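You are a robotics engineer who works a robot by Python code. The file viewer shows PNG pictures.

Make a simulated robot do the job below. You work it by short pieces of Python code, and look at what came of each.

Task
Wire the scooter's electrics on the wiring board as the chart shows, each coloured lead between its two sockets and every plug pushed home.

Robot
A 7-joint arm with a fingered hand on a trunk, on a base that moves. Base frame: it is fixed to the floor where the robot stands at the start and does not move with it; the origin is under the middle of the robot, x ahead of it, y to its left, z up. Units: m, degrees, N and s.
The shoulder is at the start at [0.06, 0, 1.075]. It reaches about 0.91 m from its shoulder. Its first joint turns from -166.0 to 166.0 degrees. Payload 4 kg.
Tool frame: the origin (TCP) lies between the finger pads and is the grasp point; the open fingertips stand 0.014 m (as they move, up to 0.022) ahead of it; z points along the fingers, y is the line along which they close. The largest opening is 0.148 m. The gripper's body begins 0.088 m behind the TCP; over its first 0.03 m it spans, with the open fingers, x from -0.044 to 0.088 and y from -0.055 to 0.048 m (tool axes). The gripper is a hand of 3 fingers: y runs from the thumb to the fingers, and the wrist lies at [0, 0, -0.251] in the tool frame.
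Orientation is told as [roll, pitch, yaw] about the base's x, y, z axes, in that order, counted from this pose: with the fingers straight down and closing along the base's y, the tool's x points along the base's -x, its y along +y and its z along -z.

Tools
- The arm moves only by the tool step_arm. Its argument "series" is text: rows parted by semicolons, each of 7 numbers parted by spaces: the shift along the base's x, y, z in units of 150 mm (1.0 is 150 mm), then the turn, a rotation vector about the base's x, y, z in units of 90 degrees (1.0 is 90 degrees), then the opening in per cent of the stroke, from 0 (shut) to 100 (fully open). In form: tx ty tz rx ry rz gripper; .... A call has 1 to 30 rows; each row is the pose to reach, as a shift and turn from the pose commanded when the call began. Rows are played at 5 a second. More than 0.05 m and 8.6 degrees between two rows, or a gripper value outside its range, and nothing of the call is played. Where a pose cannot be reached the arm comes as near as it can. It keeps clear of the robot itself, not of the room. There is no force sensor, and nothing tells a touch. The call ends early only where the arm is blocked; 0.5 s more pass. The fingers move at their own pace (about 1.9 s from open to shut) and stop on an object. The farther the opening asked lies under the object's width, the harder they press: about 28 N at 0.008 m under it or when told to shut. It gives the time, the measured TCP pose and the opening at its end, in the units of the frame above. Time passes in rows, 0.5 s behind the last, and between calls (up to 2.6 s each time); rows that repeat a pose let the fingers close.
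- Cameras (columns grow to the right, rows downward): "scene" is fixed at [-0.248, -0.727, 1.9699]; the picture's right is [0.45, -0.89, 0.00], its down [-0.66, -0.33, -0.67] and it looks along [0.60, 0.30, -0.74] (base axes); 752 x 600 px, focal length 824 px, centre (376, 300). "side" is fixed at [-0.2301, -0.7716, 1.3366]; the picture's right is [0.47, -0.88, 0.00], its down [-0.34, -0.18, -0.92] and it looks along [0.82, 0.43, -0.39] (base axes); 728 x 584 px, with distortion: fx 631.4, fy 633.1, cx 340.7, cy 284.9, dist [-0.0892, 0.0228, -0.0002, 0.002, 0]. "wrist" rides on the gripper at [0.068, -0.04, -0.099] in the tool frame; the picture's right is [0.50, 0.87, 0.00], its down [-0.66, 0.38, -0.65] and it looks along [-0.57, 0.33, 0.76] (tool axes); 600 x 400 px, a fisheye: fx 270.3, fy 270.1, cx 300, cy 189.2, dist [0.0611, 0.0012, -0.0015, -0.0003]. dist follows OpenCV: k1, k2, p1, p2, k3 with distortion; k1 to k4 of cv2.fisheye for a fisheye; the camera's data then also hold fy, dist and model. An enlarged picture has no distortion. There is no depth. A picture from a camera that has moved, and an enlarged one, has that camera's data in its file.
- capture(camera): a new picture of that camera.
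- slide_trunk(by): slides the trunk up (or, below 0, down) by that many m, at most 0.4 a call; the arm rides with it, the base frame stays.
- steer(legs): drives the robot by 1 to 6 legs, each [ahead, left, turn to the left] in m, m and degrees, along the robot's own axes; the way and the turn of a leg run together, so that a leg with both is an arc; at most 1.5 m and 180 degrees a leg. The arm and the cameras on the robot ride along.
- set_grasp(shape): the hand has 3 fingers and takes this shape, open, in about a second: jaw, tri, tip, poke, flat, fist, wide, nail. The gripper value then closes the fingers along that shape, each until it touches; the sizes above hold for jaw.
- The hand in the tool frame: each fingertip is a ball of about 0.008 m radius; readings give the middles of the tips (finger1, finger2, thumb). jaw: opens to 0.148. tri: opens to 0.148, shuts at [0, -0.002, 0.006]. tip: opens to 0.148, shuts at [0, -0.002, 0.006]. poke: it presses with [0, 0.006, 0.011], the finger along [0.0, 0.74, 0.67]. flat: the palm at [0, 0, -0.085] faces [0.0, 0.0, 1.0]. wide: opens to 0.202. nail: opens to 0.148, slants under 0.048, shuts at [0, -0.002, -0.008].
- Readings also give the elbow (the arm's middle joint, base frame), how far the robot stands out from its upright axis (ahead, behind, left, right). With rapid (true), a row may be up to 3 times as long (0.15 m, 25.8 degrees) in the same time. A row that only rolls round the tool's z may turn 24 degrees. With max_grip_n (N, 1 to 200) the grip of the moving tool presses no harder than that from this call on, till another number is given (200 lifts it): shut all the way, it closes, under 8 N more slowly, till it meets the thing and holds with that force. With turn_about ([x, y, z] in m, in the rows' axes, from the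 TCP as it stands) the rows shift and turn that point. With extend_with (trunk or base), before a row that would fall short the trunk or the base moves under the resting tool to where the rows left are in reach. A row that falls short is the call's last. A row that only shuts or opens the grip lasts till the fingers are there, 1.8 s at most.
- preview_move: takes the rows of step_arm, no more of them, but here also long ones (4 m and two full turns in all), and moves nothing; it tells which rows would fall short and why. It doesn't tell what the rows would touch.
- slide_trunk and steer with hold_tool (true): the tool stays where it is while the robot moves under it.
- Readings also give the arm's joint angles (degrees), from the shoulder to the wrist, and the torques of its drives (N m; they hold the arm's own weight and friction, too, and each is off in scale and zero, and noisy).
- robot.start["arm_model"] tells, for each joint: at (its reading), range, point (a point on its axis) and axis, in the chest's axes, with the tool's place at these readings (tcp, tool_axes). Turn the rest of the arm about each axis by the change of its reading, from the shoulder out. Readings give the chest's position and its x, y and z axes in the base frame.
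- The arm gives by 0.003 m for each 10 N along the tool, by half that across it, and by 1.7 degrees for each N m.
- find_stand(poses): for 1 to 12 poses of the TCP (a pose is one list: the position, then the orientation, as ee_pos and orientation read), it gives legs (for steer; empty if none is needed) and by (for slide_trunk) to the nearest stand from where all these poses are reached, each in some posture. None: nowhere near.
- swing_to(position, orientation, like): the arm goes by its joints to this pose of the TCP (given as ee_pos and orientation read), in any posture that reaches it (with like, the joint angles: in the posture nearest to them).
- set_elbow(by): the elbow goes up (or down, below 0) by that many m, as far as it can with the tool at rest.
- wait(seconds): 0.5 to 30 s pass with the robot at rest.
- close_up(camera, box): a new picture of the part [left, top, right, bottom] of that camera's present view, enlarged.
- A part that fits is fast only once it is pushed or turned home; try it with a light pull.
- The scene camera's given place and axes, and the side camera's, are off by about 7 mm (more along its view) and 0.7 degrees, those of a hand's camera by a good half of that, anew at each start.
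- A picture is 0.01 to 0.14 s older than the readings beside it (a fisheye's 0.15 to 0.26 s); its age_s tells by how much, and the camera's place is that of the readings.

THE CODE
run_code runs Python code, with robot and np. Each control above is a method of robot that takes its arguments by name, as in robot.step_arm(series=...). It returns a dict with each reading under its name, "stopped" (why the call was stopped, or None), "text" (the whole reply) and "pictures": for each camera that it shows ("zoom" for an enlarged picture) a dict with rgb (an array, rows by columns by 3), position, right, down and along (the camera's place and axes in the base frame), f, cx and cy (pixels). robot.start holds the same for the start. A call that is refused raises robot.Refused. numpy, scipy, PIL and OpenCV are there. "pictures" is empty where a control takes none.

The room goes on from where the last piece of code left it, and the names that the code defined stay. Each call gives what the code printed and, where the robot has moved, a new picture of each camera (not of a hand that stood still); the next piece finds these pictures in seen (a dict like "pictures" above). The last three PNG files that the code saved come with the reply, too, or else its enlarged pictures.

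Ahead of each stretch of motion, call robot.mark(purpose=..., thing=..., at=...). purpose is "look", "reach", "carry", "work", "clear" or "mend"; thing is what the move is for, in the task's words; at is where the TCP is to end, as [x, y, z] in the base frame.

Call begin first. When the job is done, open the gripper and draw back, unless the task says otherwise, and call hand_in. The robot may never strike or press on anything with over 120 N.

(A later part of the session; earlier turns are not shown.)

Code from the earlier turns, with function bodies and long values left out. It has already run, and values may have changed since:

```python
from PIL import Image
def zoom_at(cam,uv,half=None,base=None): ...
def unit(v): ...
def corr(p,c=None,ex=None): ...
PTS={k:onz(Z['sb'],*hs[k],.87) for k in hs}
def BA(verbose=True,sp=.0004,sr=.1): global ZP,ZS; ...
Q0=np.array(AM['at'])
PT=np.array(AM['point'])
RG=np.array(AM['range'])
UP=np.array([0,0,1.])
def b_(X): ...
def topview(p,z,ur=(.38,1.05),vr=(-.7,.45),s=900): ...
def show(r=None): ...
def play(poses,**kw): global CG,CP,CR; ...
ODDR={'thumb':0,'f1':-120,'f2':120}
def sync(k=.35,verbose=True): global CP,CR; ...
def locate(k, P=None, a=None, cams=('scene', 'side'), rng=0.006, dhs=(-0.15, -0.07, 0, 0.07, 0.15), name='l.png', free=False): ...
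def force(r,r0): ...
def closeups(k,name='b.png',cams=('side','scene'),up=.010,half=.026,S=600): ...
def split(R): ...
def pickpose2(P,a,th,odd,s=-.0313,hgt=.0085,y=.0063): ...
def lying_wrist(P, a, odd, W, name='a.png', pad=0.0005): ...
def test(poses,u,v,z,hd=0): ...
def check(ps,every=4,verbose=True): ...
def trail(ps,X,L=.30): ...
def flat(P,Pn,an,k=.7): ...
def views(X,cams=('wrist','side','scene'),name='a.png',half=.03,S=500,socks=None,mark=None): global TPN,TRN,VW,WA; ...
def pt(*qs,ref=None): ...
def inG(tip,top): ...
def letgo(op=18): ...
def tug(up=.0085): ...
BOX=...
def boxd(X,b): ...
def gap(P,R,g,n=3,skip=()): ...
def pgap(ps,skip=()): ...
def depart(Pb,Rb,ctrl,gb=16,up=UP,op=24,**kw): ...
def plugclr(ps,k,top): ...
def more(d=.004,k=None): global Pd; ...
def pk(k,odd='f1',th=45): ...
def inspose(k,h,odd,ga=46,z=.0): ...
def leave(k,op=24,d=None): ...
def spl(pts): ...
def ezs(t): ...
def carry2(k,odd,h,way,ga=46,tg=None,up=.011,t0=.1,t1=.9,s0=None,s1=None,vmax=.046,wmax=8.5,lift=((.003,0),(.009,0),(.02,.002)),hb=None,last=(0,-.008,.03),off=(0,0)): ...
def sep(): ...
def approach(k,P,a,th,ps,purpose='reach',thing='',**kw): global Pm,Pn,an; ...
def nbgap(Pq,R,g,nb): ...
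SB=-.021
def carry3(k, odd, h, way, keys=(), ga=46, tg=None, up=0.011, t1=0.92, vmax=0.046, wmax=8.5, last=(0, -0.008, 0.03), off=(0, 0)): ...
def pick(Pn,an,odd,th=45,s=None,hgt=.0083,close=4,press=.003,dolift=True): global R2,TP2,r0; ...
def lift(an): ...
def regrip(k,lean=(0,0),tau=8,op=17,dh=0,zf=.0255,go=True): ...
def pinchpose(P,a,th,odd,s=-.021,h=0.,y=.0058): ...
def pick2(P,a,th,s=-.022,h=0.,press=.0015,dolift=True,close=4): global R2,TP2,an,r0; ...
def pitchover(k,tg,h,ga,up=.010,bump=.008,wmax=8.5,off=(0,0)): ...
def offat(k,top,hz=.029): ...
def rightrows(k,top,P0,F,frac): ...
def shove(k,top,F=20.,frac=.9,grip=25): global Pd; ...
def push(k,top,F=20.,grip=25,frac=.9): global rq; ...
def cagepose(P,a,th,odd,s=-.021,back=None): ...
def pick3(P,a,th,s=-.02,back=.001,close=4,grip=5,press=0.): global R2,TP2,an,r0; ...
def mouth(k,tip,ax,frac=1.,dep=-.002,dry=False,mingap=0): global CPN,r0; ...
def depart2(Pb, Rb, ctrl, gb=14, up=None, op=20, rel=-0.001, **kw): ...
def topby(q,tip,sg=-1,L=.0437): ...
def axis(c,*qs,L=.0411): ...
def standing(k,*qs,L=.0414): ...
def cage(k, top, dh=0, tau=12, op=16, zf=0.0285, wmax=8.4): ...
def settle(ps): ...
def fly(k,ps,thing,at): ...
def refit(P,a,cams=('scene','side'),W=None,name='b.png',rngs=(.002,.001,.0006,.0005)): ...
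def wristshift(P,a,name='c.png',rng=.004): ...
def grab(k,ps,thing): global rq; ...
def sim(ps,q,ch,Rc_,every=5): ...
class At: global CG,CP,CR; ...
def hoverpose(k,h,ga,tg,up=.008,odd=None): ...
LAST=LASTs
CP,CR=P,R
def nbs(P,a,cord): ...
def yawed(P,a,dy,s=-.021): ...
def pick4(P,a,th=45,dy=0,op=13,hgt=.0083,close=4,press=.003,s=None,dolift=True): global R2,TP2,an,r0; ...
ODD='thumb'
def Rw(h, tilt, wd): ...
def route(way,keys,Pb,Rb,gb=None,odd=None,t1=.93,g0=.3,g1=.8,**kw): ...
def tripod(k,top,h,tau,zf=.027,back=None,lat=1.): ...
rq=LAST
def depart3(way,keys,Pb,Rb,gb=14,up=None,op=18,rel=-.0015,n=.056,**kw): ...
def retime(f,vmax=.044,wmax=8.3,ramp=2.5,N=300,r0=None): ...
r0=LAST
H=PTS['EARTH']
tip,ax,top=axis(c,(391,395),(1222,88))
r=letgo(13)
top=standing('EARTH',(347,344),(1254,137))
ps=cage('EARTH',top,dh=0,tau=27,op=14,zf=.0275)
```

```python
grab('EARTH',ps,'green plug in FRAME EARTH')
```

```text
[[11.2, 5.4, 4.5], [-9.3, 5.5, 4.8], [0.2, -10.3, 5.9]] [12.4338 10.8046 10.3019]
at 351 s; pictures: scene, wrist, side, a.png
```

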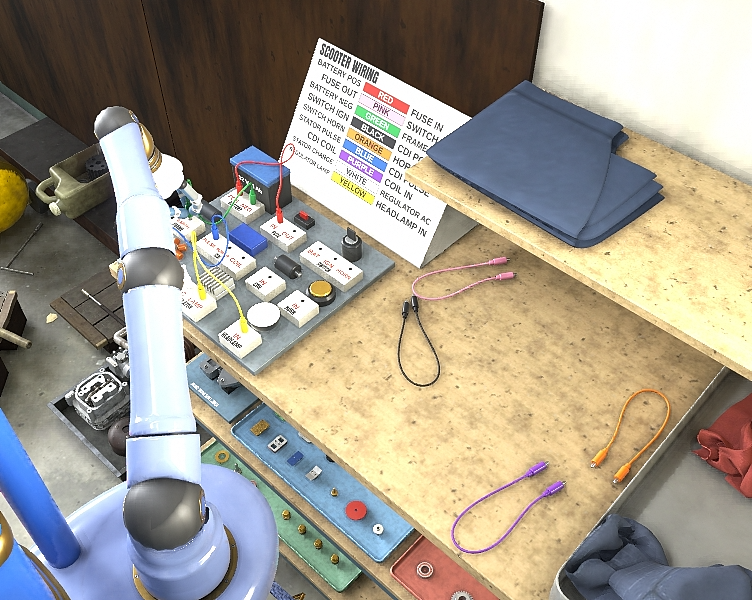

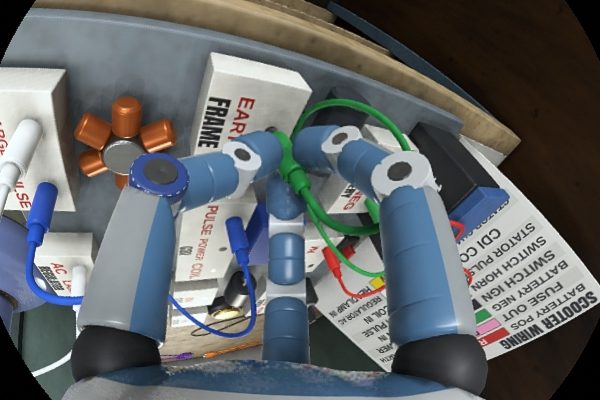

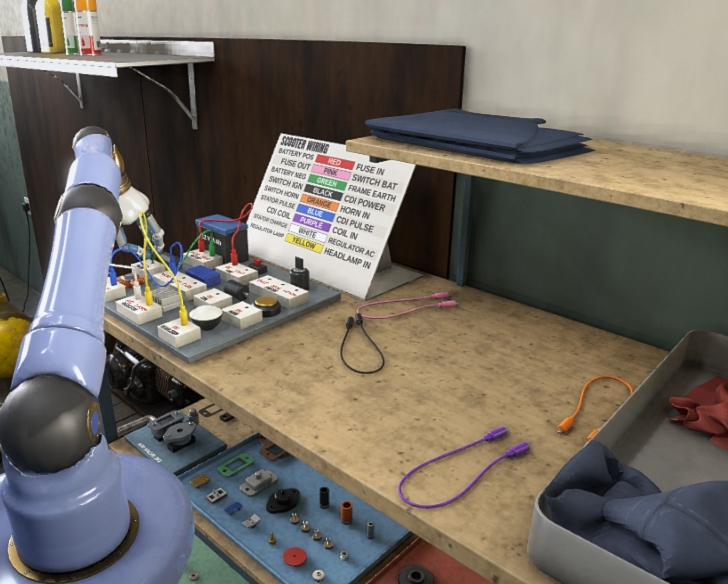

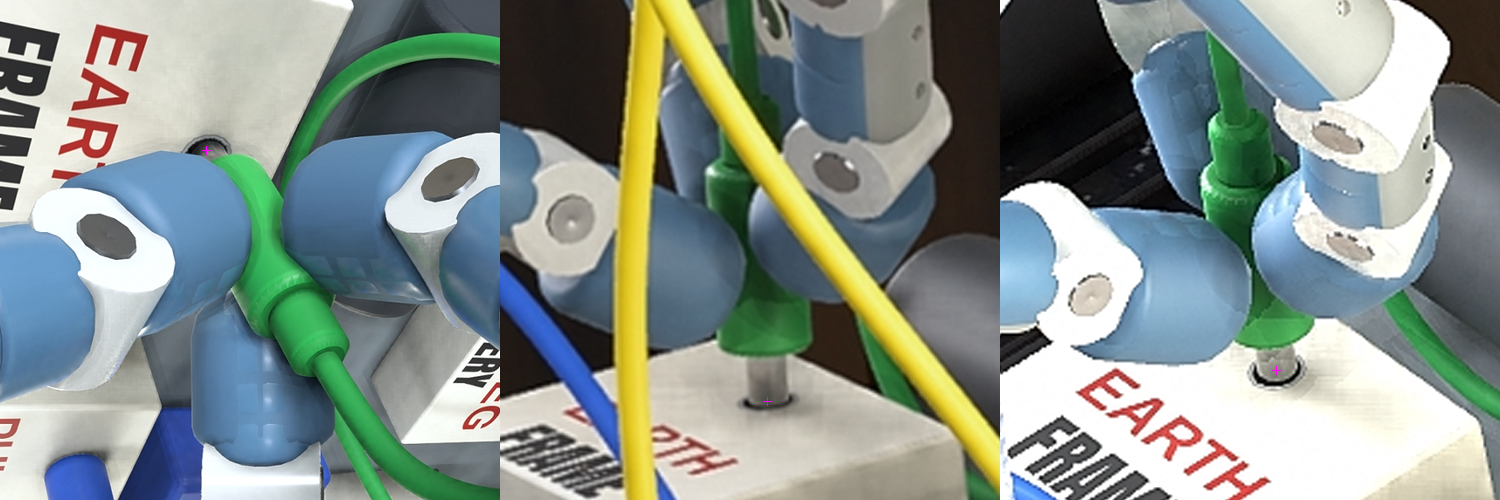

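```python
top=standing('EARTH',(321,358),(1237,126),L=.0427)
r=shove('EARTH',top,F=26)
```

```text
top [ 2.7  0.8 42.4] lean [3.7 1.1] res 0.3
lean [3.7 1.1] depth 1.2
[('bFRAME', 5), ('tube', 21), ('board', 27)]
push F [-3.2 -0.6 16.2] gone down 10.5 lag [-2.3  0.   5.8] tips [[10.8, 5.9, 4.5], [-9.3, 5.5, 4.8], [0.4, -8.2, 4.5]]
at 352 s; pictures: scene, wrist, side, b.png
```

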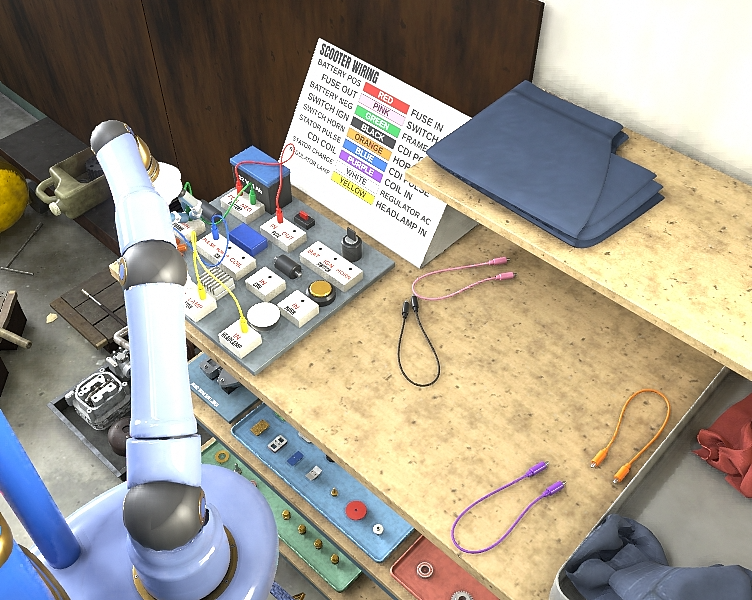

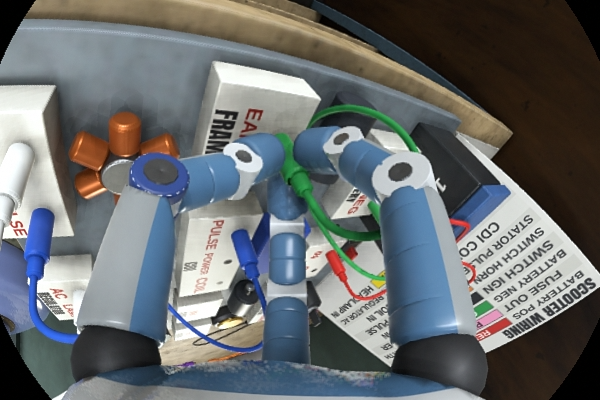

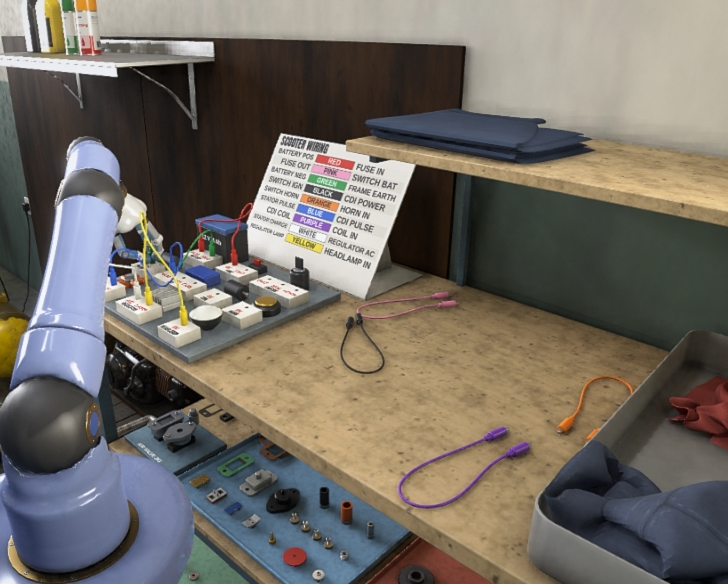

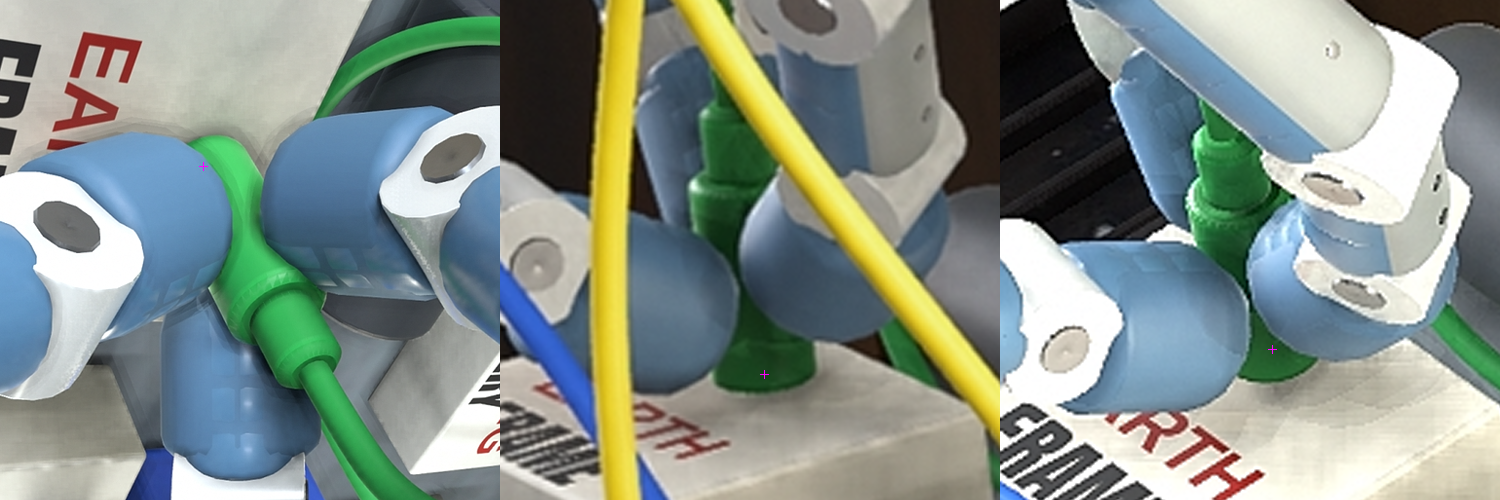

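```python
tug(.009)
views(H+UP*.016,half=.03,mark=H,name='b.png')
K2,ak2=locate('pink2',free=True,name='c.png'); K1,ak1=locate('pink1',free=True,name=None)
im=topview(corr(zoom_at('scene',(445,300),125)),ZP,(.60,1.02),(-.30,.04),s=2000); Image.fromarray(im).save('a.png')
```

```text
pull F [-1.1  1.2  1.6] rose 2.0 lag [-2.4  0.7 -1.2]
pink2 front(b) [ 0.9602 -0.1999  0.8262] hd -35.2 pitch 1.1 0.15 251
pink1 front(b) [ 0.9846 -0.1656  0.8259] hd -33.9 pitch 0.7 0.17 246
at 353 s; pictures: scene, wrist, side, b.png, c.png, a.png
```

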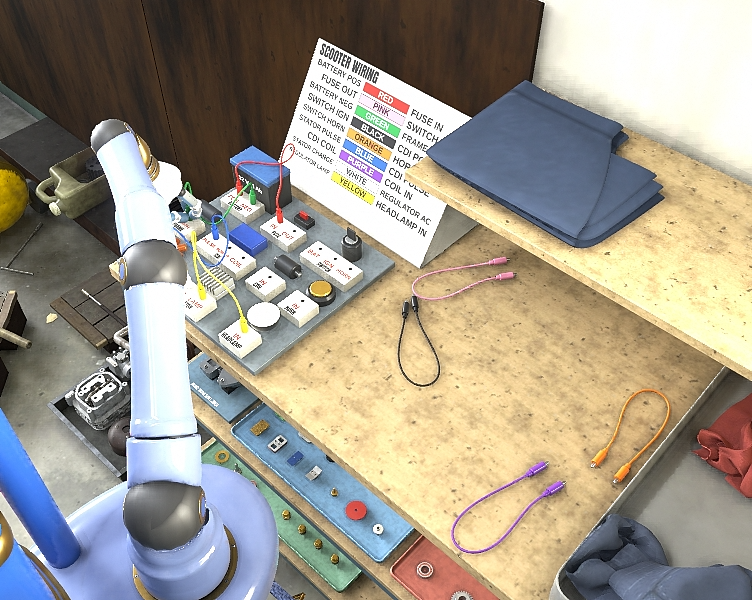

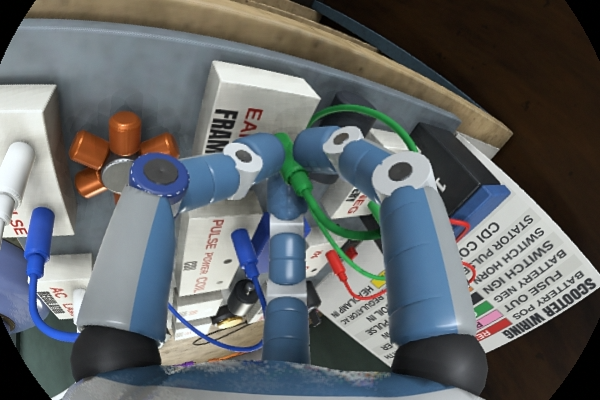

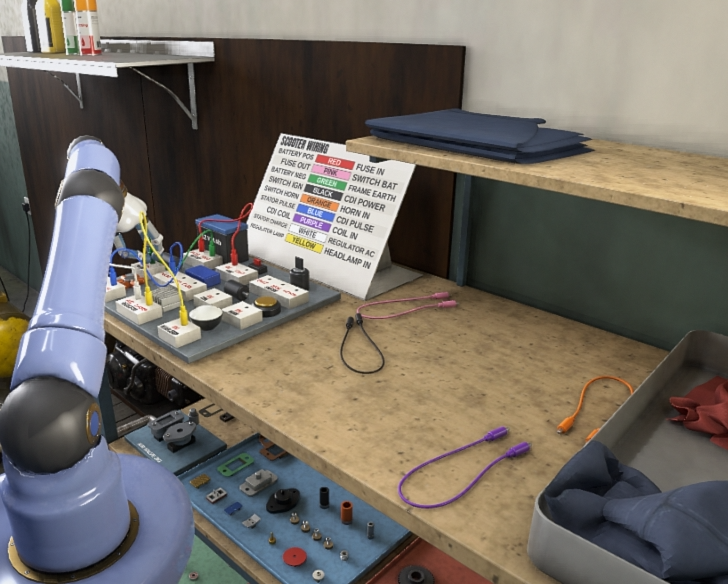

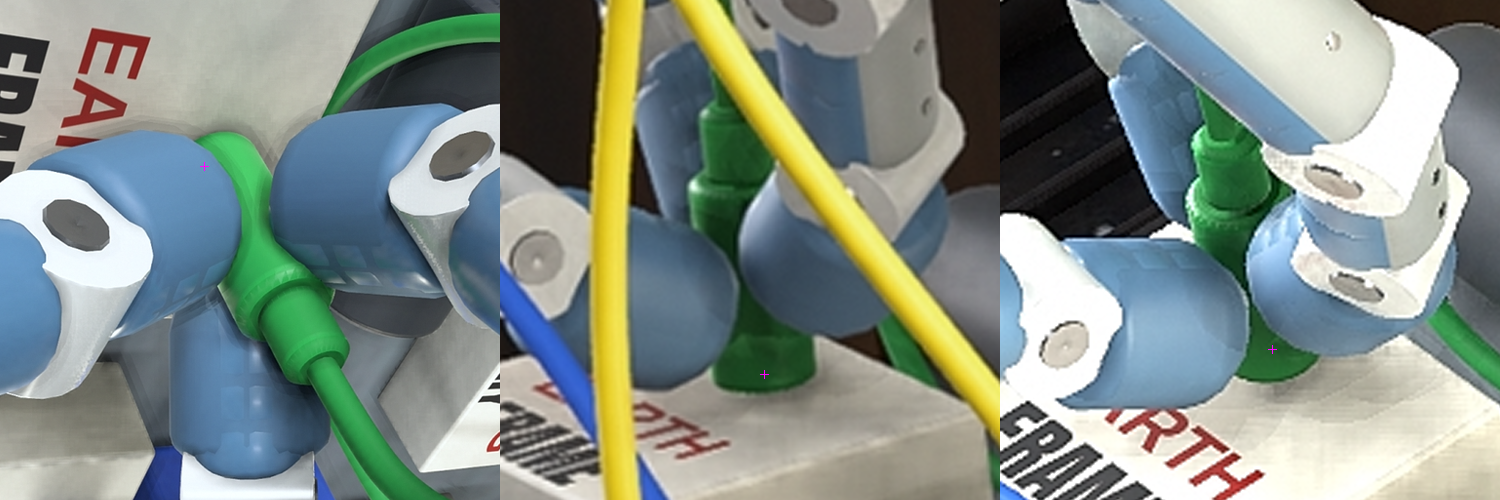

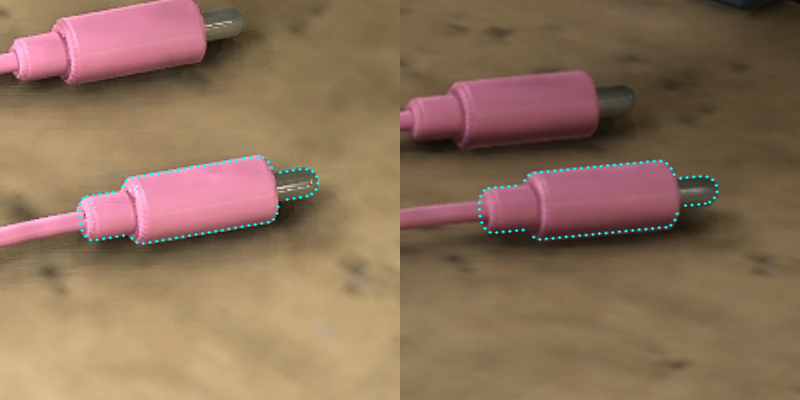

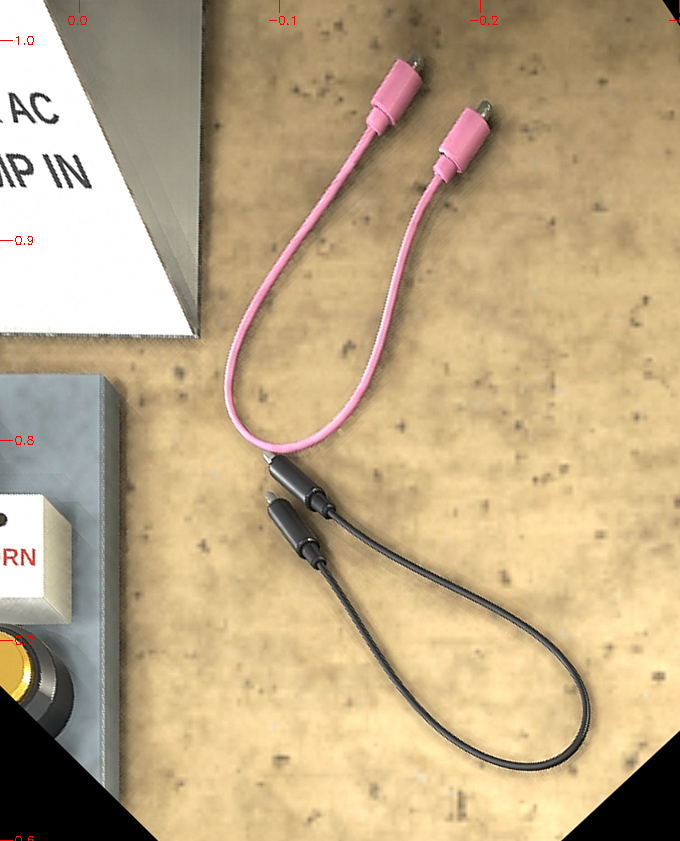

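```python
z0=LAST['ee_pos'][2]; r=play([(CP+UP*.0022,CR,0)]); print('pull F',force(r,rq),'rose',round((r['ee_pos'][2]-z0)*1000,1),'lag',np.round(b_(np.array(r['ee_pos'])-CP)*1000,1))
views(H+UP*.016,half=.03,mark=H,name='b.png')
BOX['chart']=(0.852,1.03,-0.06,0.42,0.2)
ak2f=unit(ak2*[1,1,0]); K2f=np.r_[K2[:2],ZP]; nb=nbs(K1,ak1,(.90,-.106))
for dy in (0,3,6):
    T,R=pickpose2(*yawed(K2f,ak2f,dy),44,'thumb',s=SB,hgt=.0083); print(dy,nbgap(T,R,13,nb),gap(T,R,13))
TK,RK=pickpose2(*yawed(K2f,ak2f,3),44,'thumb',s=SB,hgt=.0083)
ps=settle(depart3([(.60,.30,1.02),(.645,.10,1.03),(.72,-.08,.96),(.83,-.165,.895),(.915,-.18,.868)],[(.1,-185,28,173),(.45,-115,30,175),(.72,-60,46,165)],TK+UP*.022,RK,gb=13,op=18,n=.06,r0=.9,vmax=.048)); check(ps); pgap(ps)
```

```text
pull F [-2.5  0.4 -1.8] rose 0.3 lag [-2.1  0.8 -3.1]
0 ([1.3, -2.3, -1.2], -1.8) [('chart', 3), ('board', 103), ('key', 123)]
3 ([2.9, -0.7, -0.3], -1.8) [('chart', 11), ('board', 105), ('key', 128)]
6 ([4.6, 1.0, 1.0], -1.8) [('chart', 19), ('board', 108), ('key', 134)]
   3 [-47  51  30  42 -47  82  75] [0.613 0.346 0.912] 0.365
   7 [-41  37  32  47 -46  90  58] [0.604 0.271 1.036] 0.36
   11 [-19  21  39  72 -39  78  21] [0.629 0.159 1.041] 0.261
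   15 [  2  11  41  89 -31  62 -22] [0.658 0.055 1.018] 0.162
   19 [ 14   6  39 104 -37  42 -54] [ 0.697 -0.043  0.98 ] 0.098
   23 [ 16  16  32 106 -64  33 -66] [ 0.766 -0.129  0.928] 0.077
   27 [  10   43   31   73  -68   50 -102] [ 0.883 -0.175  0.877] 0.017
   31 [   7   56   31   51  -67   54 -113] [ 0.944 -0.188  0.858] 0.027
rows 32 ik err 0.0002 shelf gap 0.017 joint margin 22 lowest [42, 44, 50, 68, 93, 135, 171, 191, 199, 201, 201, 199, 196, 192, 185, 176, 167, 156, 145, 134, 121, 107, 93, 81, 70, 60, 49, 38, 28, 21, 18, 18]
least gap ('bFRAME', 5) at row 0 of 32 [5, 8, 14, 32, 55, 88, 110, 123, 133, 143, 148, 155, 158, 152, 144, 136, 130, 120, 109, 99, 98, 103, 89, 75, 65, 53, 40, 29, 20, 16, 11, 11]
at 354 s; pictures: scene, wrist, side, b.png
```

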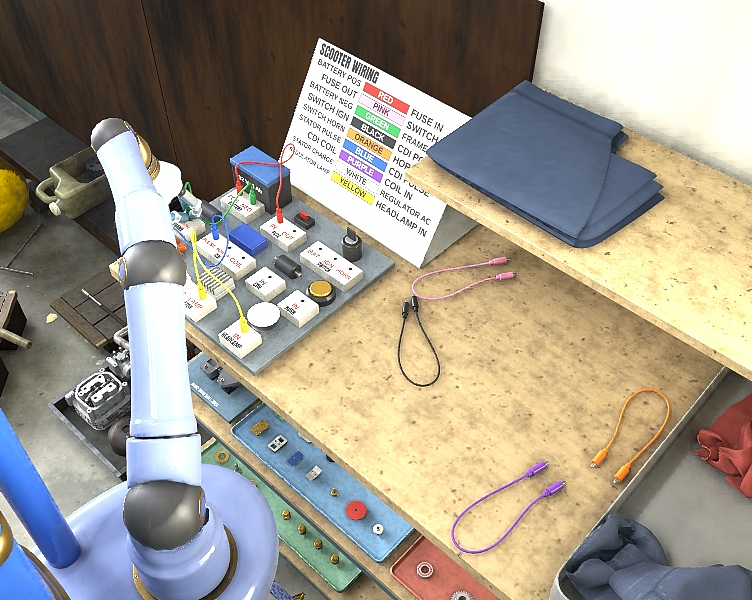

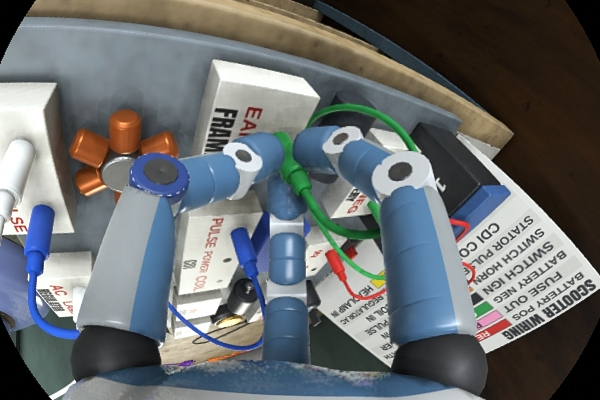

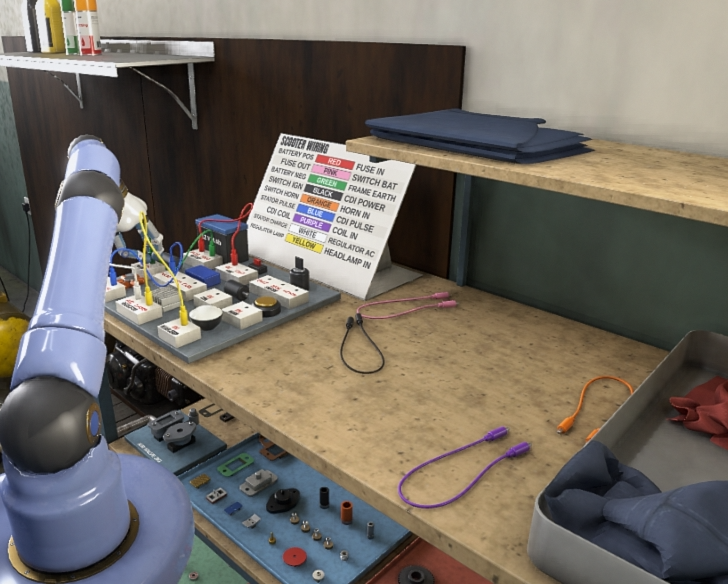

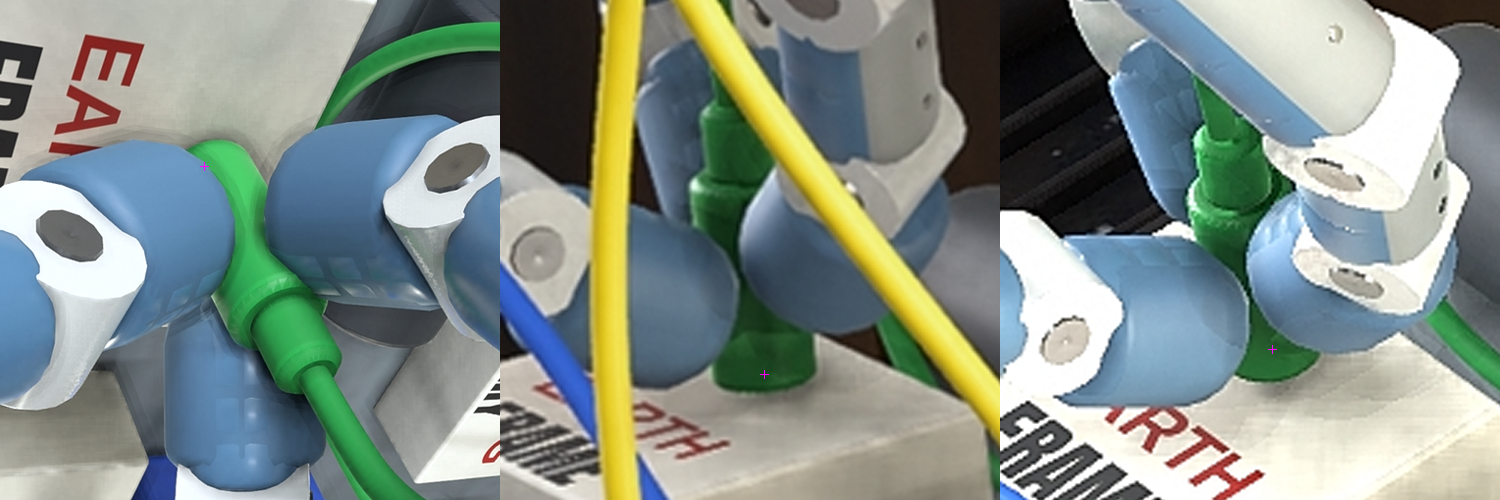

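```python
TK,RK=pickpose2(*yawed(K2f,ak2f,4),44,'thumb',s=SB,hgt=.0083)
ps=settle(depart3([(.60,.30,1.02),(.645,.10,1.03),(.72,-.08,.955),(.83,-.165,.885),(.915,-.182,.861)],[(.1,-183,28,173),(.45,-112,30,175),(.72,-58,48,165)],TK+UP*.02,RK,gb=13,op=18,n=.06,r0=.9,vmax=.049,wmax=8.5,rel=-.003,ramp=2)); check(ps,verbose=False); pgap(ps)
r=fly('EARTH',ps,'first pink plug',TK); show(); W=sync()
try: Pn,an=lying_wrist(K2f,ak2f,ODD,W,name='c.png')
except Exception as e: print('wrist fit failed'); Pn,an=K2f,ak2f
closeups('EARTH',S=400)
```

```text
rows 31 ik err 0.0002 shelf gap 0.024 joint margin 22 lowest [40, 42, 49, 66, 92, 135, 171, 192, 200, 202, 202, 200, 197, 191, 182, 172, 162, 150, 138, 125, 110, 94, 79, 66, 56, 44, 32, 22, 18, 16, 16]
least gap ('bFRAME', 4) at row 0 of 31 [4, 6, 13, 30, 54, 88, 110, 123, 134, 143, 148, 155, 157, 150, 141, 133, 125, 114, 101, 94, 96, 99, 83, 71, 60, 45, 39, 24, 20, 14, 14]
t 360.5 tcp(b) [ 0.9433 -0.1879  0.8553] ori [-43.8, 0.1, 42.9] open 0.0196 q [8.0, 55.9, 31.8, 53.0, -67.6, 52.9, -112.8] elbow [ 0.4828 -0.1794  1.0771] chest [ 0.1255 -0.1586  0.9135]
tips [ 14.9   8.8   6.5 -15.2   9.    6.1   1.  -18.5   6.4] tau [-0.13, -29.23, 2.33, -4.91, -0.51, -0.33, -0.04]
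err mm [-1.2 -0.2 -0.1] deg [-0.01  0.29  0.04]
wrist sees it off by [4.7 0.2 0. ] turn 1.2 0.12 57
at 360 s; pictures: scene, wrist, side, c.png, b.png
```

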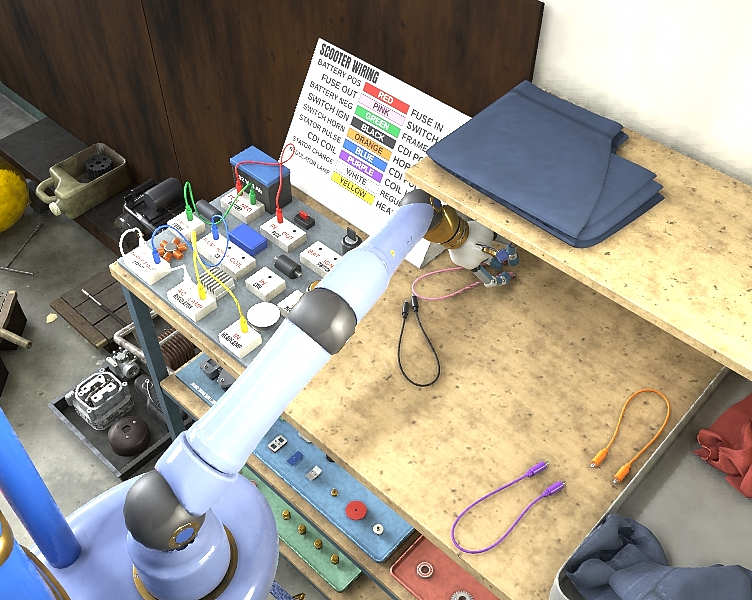

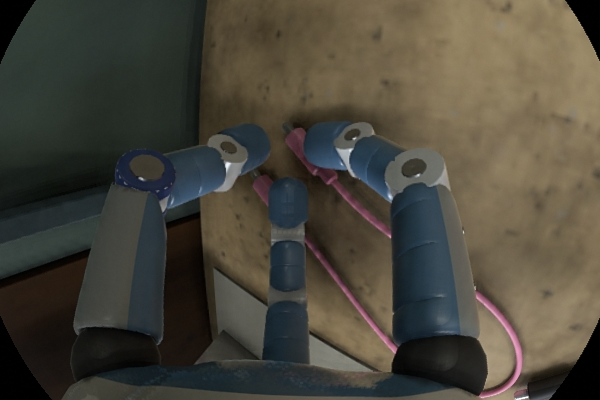

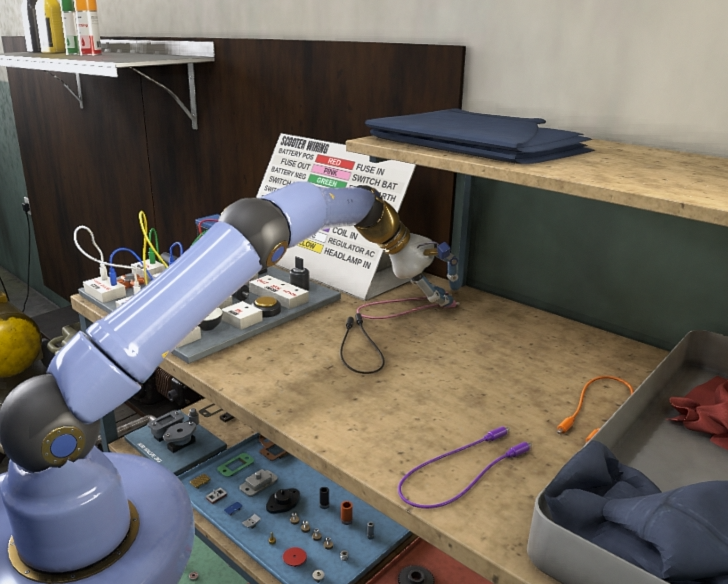

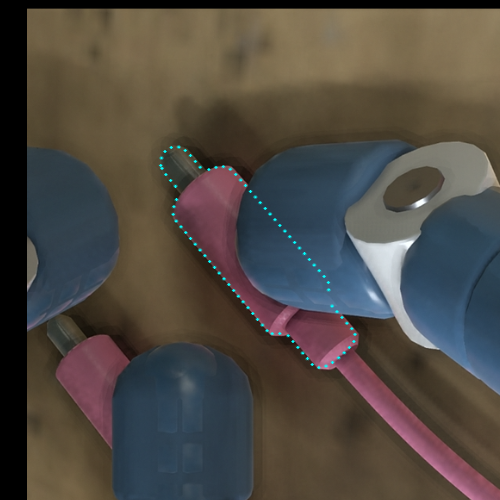

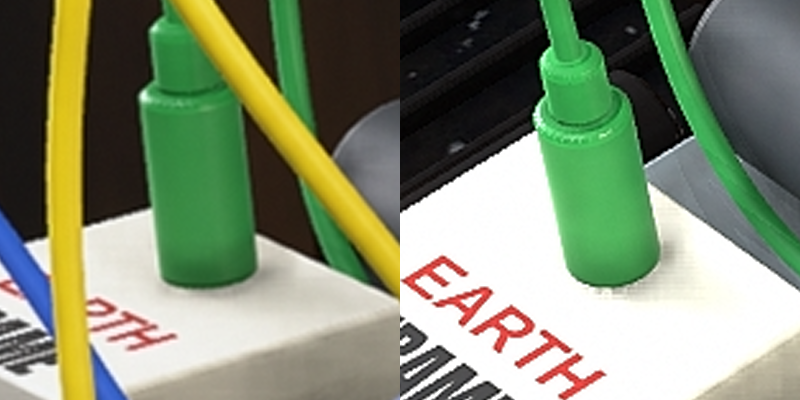

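```python
Pm,an=flat(K2f,Pn,unit(an+ak2f),k=.8)
pick4(Pm,an,44,dy=4,op=13)
```

```text
tcp-cmd [-0.2  0.9  1.9] F [-0.7  0.4  5.6] tips [[12.0, 3.2, 4.5], [-12.1, 4.2, 4.8], [-0.3, -9.7, 3.5]] open 0.0124 sep 24.1
lifted: tips [[11.4, 4.8, 5.1], [-11.4, 5.4, 3.6], [0.0, -9.4, 4.1]] open 0.0124 sep 22.9
at 363 s; pictures: scene, wrist, side, b.png, a.png
```

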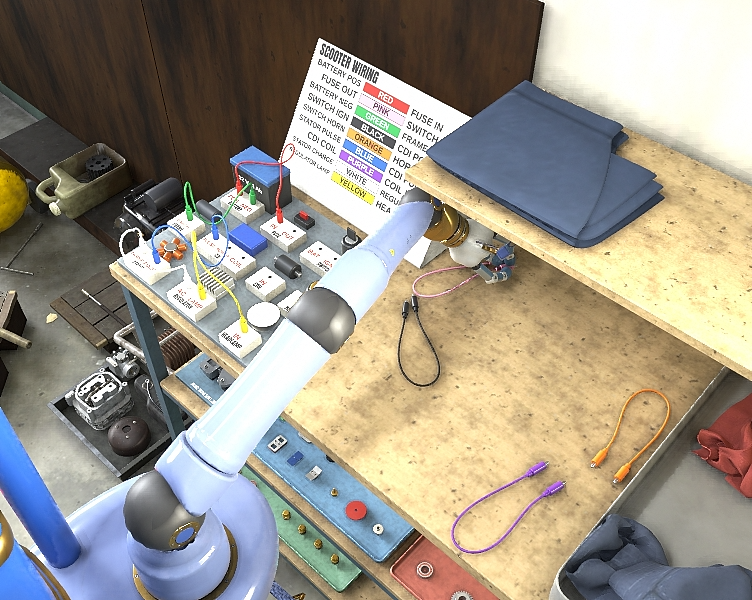

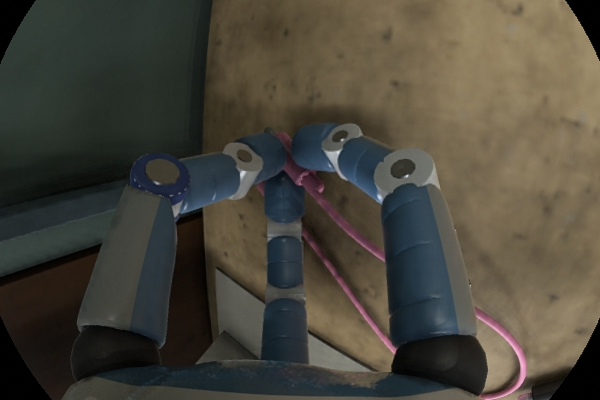

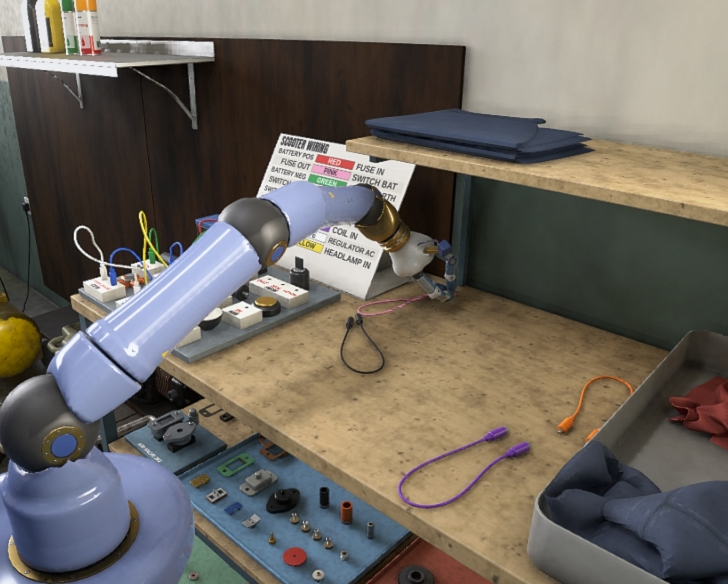

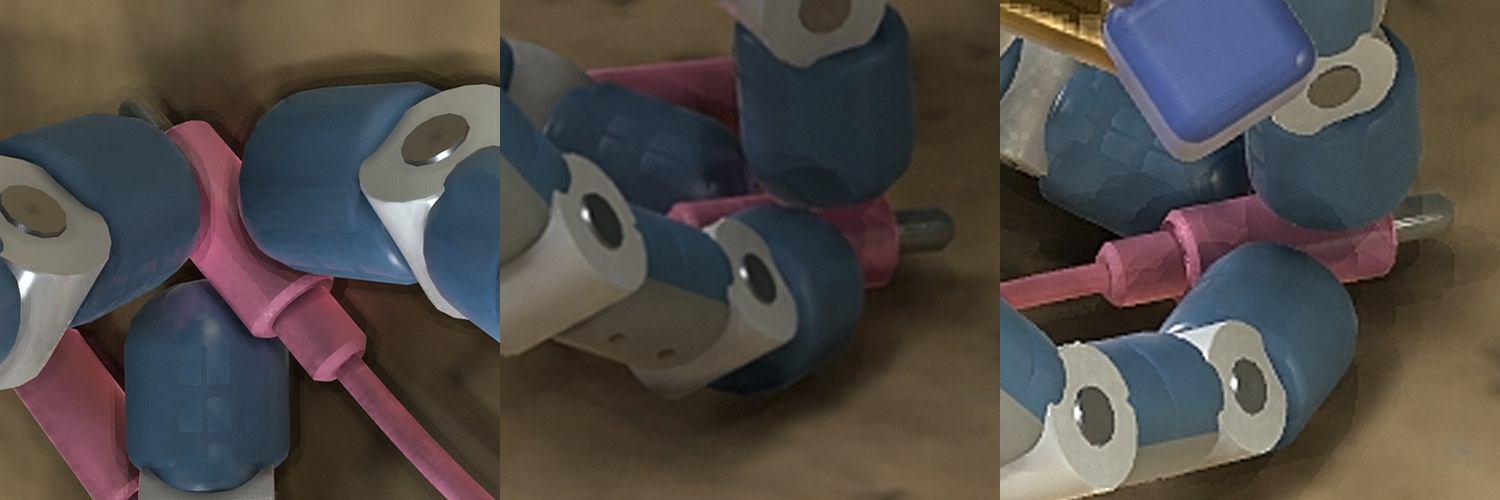

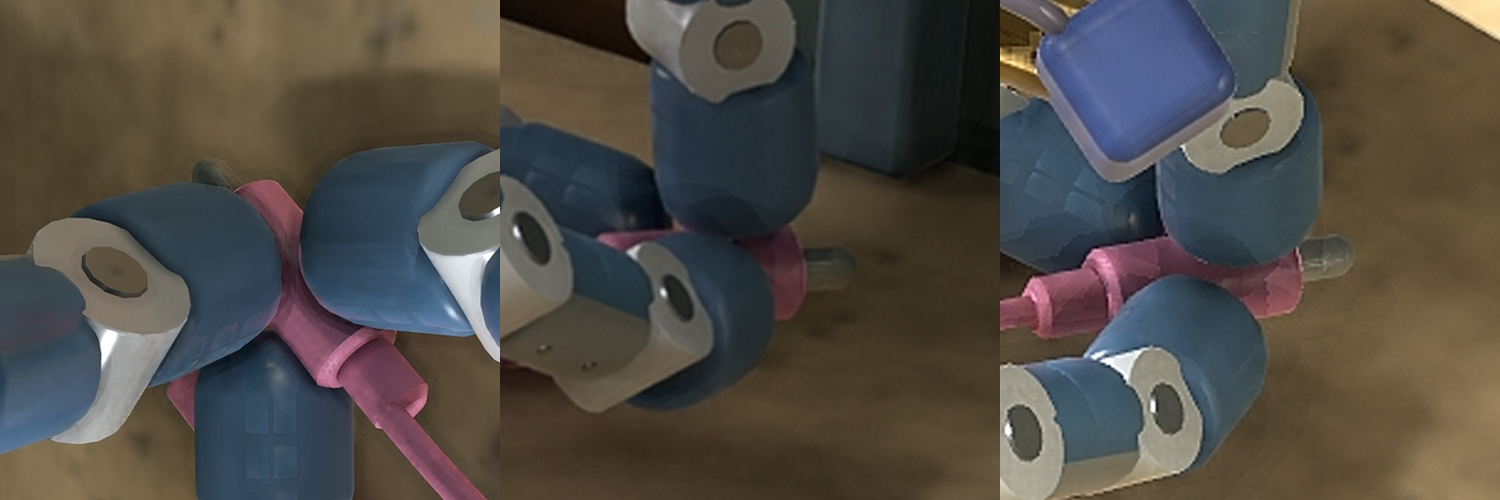

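```python
c=pt((838,268),(1335,257)); top=topby((405,412),c,L=.0411); tip=c+unit(c-top)*.0026; tg,al=inG(tip,top)
tg=np.array([0,-.0135,.029]); H=PTS['SBAT']
for h in (-150,-168,-180):
    Pb,Rb=hoverpose('SBAT',h,45,tg); print(h,gap(Pb-UP*.011,Rb,4,n=4),gap(Pb-UP*.011,Rb,14,n=2))
Pb,Rb=hoverpose('SBAT',-168,44,tg)
ps=settle(route([(.85,-.20,.878),(.72,-.195,.90),(.615,-.13,.915),(.64,-.01,.93),tuple(b_(Pb)+[-.022,-.016,.022])],[(.2,-55,47,160),(.5,-125,42,-175),(.75,-160,42,-172)],Pb,Rb,t1=.95,vmax=.04)); check(ps,every=3); pgap(ps)
for L in (.33,.35): trail(ps,K1-ak1*.035,L=L)
```

```text
point [ 966.6 -200.7  847.7] miss [0.2 0.2]
tip in hand [ -0.5 -12.6  29.6] alpha 43.6 beta 1.3 len 43.7
-150 [('bSW', 7), ('coil', 12), ('horn', 14), ('key', 17)] [('bSW', 2), ('coil', 9)]
-168 [('coil', 4), ('bSW', 7), ('key', 25), ('keybody', 26)] [('coil', 0), ('bSW', 2)]
-180 [('coil', 4), ('bSW', 7), ('bCOIL', 28), ('board', 29)] [('coil', 0), ('bSW', 2)]
   2 [ 14  39  28  82 -71  38 -86] [ 0.879 -0.197  0.872] 0.034
   5 [ 20  22  27 105 -71  24 -58] [ 0.795 -0.203  0.888] 0.084
   8 [ 30  12  31 115 -51  15 -52] [ 0.74  -0.199  0.897] 0.113
   11 [ 57   5  54 123  -8  12 -72] [ 0.691 -0.186  0.904] 0.142
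   14 [  63  -13   54  132   55   22 -103] [ 0.634 -0.155  0.911] 0.178
   17 [ 65 -29  62 132  62  31 -71] [ 0.615 -0.069  0.924] 0.188
   20 [ 80 -37  84 117  65  34 -43] [0.668 0.035 0.931] 0.175
   23 [ 94 -44  99 106  71  33 -37] [0.724 0.093 0.9  ] 0.19
   25 [ 95 -44 100 105  72  33 -37] [0.728 0.095 0.896] 0.192
rows 26 ik err 0.0002 shelf gap 0.024 joint margin 13 lowest [24, 28, 33, 37, 41, 44, 47, 51, 54, 58, 62, 65, 68, 70, 72, 75, 79, 83, 87, 90, 90, 84, 71, 59, 55, 55]
least gap ('coil', 16) at row 25 of 26 [23, 37, 62, 75, 87, 101, 115, 128, 142, 150, 145, 140, 136, 130, 120, 106, 87, 73, 59, 54, 53, 47, 31, 20, 17, 16]
other boot ends near [ 0.924 -0.143] heading -51
other boot ends near [ 0.945 -0.145] heading -48
at 363 s; pictures: none, as the robot has not moved
```

```python
import inspect
print(BOX); print({k:np.round(b_(v),4) for k,v in PTS.items()}); print(ODDR,RG)
show()
```

```text
{'bBATT': (0.702, 0.75, 0.272, 0.352, 0), 'bFUSE': (0.702, 0.75, 0.15, 0.23, 0), 'bSW': (0.702, 0.75, -0.003, 0.117, 0), 'bFRAME': (0.585, 0.633, 0.319, 0.375, 0), 'bCDI': (0.585, 0.633, 0.167, 0.287, 0), 'bCOIL': (0.585, 0.633, 0.084, 0.14, 0), 'bHORN': (0.585, 0.633, -0.004, 0.052, 0), 'bSTAT': (0.467, 0.515, 0.277, 0.357, 0), 'bREG': (0.467, 0.515, 0.142, 0.222, 0), 'bHEAD': (0.467, 0.515, 0.019, 0.075, 0), 'battery': (0.756, 0.811, 0.259, 0.365, 0.056), 'lid': (0.7525, 0.813, 0.255, 0.368, 0.064, 0.055), 'keybody': (0.783, 0.057, 0.02, 0.018), 'key': (0.783, 0.057, 0.012, 0.042), 'fuse': (0.773, 0.793, 0.172, 0.208, 0.003), 'horn': (0.668, 0.024, 0.026, 0), 'cdi': (0.643, 0.685, 0.195, 0.258, 0.003), 'coil': (0.653, 0.683, 0.085, 0.14, 0.005), 'tube': (0.653, 0.683, 0.32, 0.375, 0.005), 'fins': (0.525, 0.575, 0.152, 0.212, 0), 'lamp': (0.55, 0.047, 0.031, 0.009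), 'board': (0.462, 0.826, -0.021, 0.375, -0.022), 'chart': (0.852, 1.03, -0.06, 0.42, 0.2), 'tray': (0.45, 1.1, -0.9, -0.602, 0.036)}
{'BPOS': array([0.738 , 0.3322, 0.8575]), 'BNEG': array([0.738 , 0.2922, 0.8575]), 'EARTH': array([0.621 , 0.3472, 0.8575]), 'FIN': array([0.738 , 0.2103, 0.8575]), 'FOUT': array([0.7381, 0.1702, 0.8575]), 'CPULSE': array([0.621 , 0.2673, 0.8575]), 'CPOWER': array([0.621 , 0.2273, 0.8575]), 'SBAT': array([0.7381, 0.0972, 0.8575]), 'CHARGE': array([0.5031, 0.3374, 0.8575]), 'CCOIL': array([0.6211, 0.1873, 0.8575]), 'SIGN': array([0.7381, 0.0573, 0.8575]), 'SPULSE': array([0.5031, 0.2973, 0.8575]), 'SHORN': array([0.7381, 0.0173, 0.8575]), 'COILIN': array([0.6211, 0.1123, 0.8575]), 'AC': array([0.5032, 0.2023, 0.8575]), 'LAMP': array([0.5031, 0.1623, 0.8575]), 'HORNIN': array([0.6211, 0.0243, 0.8575]), 'HEADIN': array([0.5031, 0.0473, 0.8575]), 'purple1': array([ 0.6446, -0.4819,  0.8252]), 'purple2': array([ 0.6339, -0.5215,  0.8253]), 'white1': array([ 0.518 , -0.1237,  0.8252]), 'white2': array([ 0.5582, -0.132 ,  0.8253]), 'blue1': array([ 0.631 , -0.0686,  0.8252]), 'blue2': array([ 0.6677, -0.0873,  0.8252]), 'red1': array([ 0.8909, -0.2386,  0.8253]), 'red2': array([ 0.884 , -0.2789,  0.8252]), 'pink1': array([ 0.974 , -0.158 ,  0.8253]), 'pink2': array([ 0.952 , -0.1924,  0.8253]), 'black1': array([ 0.8632, -0.3384,  0.8252]), 'black2': array([ 0.8708, -0.3788,  0.8252]), 'green1': array([ 0.9448, -0.3961,  0.8252]), 'green2': array([ 0.9536, -0.4362,  0.8253]), 'yellow1': array([ 0.6572, -0.2792,  0.8253]), 'yellow2': array([ 0.6976, -0.2891,  0.8253]), 'orange1': array([ 0.7262, -0.5422,  0.8252]), 'orange2': array([ 0.7266, -0.5835,  0.8252])}
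{'thumb': 0, 'f1': -120, 'f2': 120} [[-164.  164.]
 [ -84.  118.]
 [-147.  147.]
 [   2.  147.]
 [-164.  164.]
 [-115.  115.]
 [-172.  172.]]
t 363.1 tcp(b) [ 0.9436 -0.1878  0.8603] ori [-43.9, 0.1, 43.5] open 0.0124 q [7.7, 55.9, 31.5, 52.3, -66.9, 52.7, -113.8] elbow [ 0.4791 -0.1787  1.0769] chest [ 0.1256 -0.1587  0.9135]
tips [ 11.4   4.8   5.1 -11.4   5.4   3.6   0.   -9.4   4.1] tau [-0.05, -28.04, 2.69, -5.22, -0.41, -0.19, -0.09]
at 363 s; pictures: none, as the robot has not moved
```

```python
p=robot.capture(camera='scene')['pictures']['scene']; Image.fromarray(p['rgb']).save('a.png')
p2=robot.capture(camera='side')['pictures']['side']; Image.fromarray(p2['rgb']).save('b.png')
```

```text
at 363 s; pictures: a.png, b.png
```

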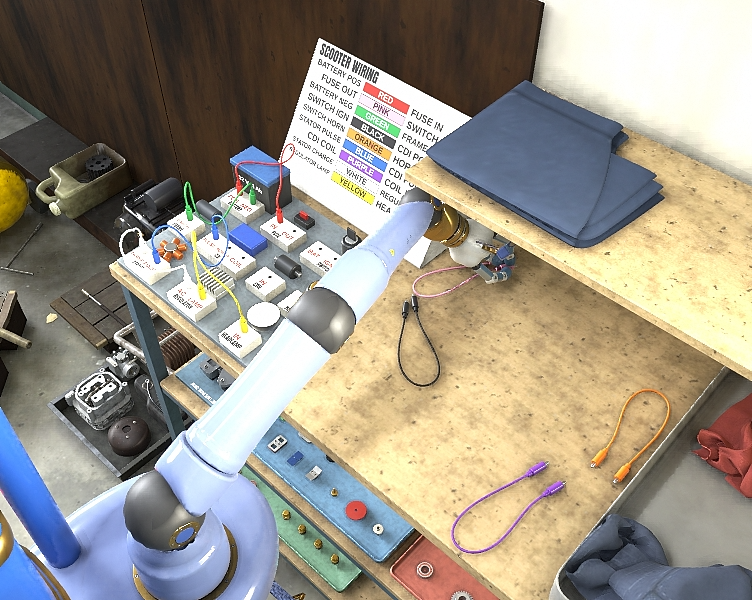

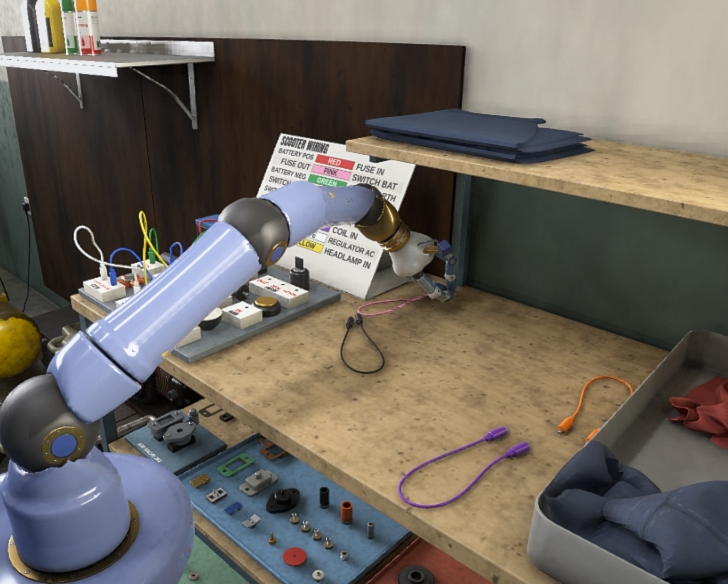

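```python
poses={str(h):hoverpose('SBAT',h,44,tg) for h in (-120,-135,-150,-168)}
for z in (.914,.85):
    print(z); test(poses,.1255,-.159,z)
for n,(P,R) in poses.items(): print(n,gap(P-UP*.012,R,4))
print(np.round(PT,3)); print(Q0)
Pb,Rb=hoverpose('SBAT',-150,44,tg)
ps=route([(.85,-.195,.878),(.72,-.19,.905),(.595,-.14,.93),(.625,-.01,.945),tuple(b_(Pb)+[-.025,-.025,.025])],[(.2,-45,38,160),(.45,-95,12,175),(.7,-135,22,-150)],Pb,Rb,t1=.95)
check(ps,3); pgap(ps); trail(ps,K1-ak1*.035,.335)
```

```text
0.914
  -120       [  6  26  23  96  39  35 -75] 0.0 shelf 0.07
  -135       [  2  21  23 103  33  21 -56] 0.0 shelf 0.113
  -150       [-15  18   9 106  11  13 -17] 0.0 shelf 0.153
  -168       [-46  19 -19 105 -25  16  40] 0.0 shelf 0.192
0.85
  -120       [  2  22  18  89  36  44 -67] 0.0 shelf 0.07
  -135       [ -4  16  15  96  29  31 -48] 0.0 shelf 0.113
  -150       [-18  13   5 100  10  23 -14] 0.0 shelf 0.153
  -168       [-40  15 -11  98 -22  27  34] 0.0 shelf 0.192
-120 [('bSW', 6), ('key', 8), ('horn', 13)]
-135 [('bSW', 6), ('key', 12), ('horn', 12)]
-150 [('bSW', 6), ('coil', 12), ('horn', 14)]
-168 [('coil', 4), ('bSW', 6), ('key', 24)]
[[ 0.06   0.    -0.162]
 [ 0.06   0.     0.   ]
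 [ 0.014 -0.002  0.09 ]
 [-0.076 -0.038  0.308]
 [-0.017 -0.131  0.309]
 [ 0.119 -0.291  0.246]
 [ 0.119 -0.291  0.176]]
[  -2.48  -27.02  -62.47  121.73  -24.9    73.15 -139.52]
   2 [  17   40   34   78  -63   44 -101] [ 0.87  -0.194  0.874] 0.014
   5 [ 32  25  42  96 -45  40 -93] [ 0.771 -0.195  0.895] 0.052
   8 [ 37  21  45  96 -27  52 -87] [ 0.711 -0.189  0.907] 0.059
   11 [ 41  13  46 100 -13  59 -76] [ 0.647 -0.176  0.918] 0.093
   14 [ 46  -2  46 111   8  57 -65] [ 0.59  -0.126  0.933] 0.151
   17 [ 42  -2  54 111  12  47 -36] [ 0.614 -0.028  0.945] 0.147
   20 [ 24  12  50 112 -10  18  -1] [0.693 0.058 0.927] 0.148
   23 [  5  20  34 106 -24  14  14] [0.729 0.092 0.896] 0.153
rows 24 ik err 0.0002 shelf gap 0.014 joint margin 34 lowest [24, 28, 35, 43, 50, 55, 60, 64, 68, 72, 76, 81, 86, 91, 96, 100, 104, 106, 104, 98, 86, 71, 59, 55]
least gap ('bSW', 18) at row 23 of 24 [22, 37, 62, 76, 93, 107, 119, 130, 141, 154, 156, 151, 144, 134, 118, 101, 85, 75, 68, 62, 51, 34, 22, 18]
other boot ends near [ 0.904 -0.145] heading -54
at 363 s; pictures: none, as the robot has not moved
```

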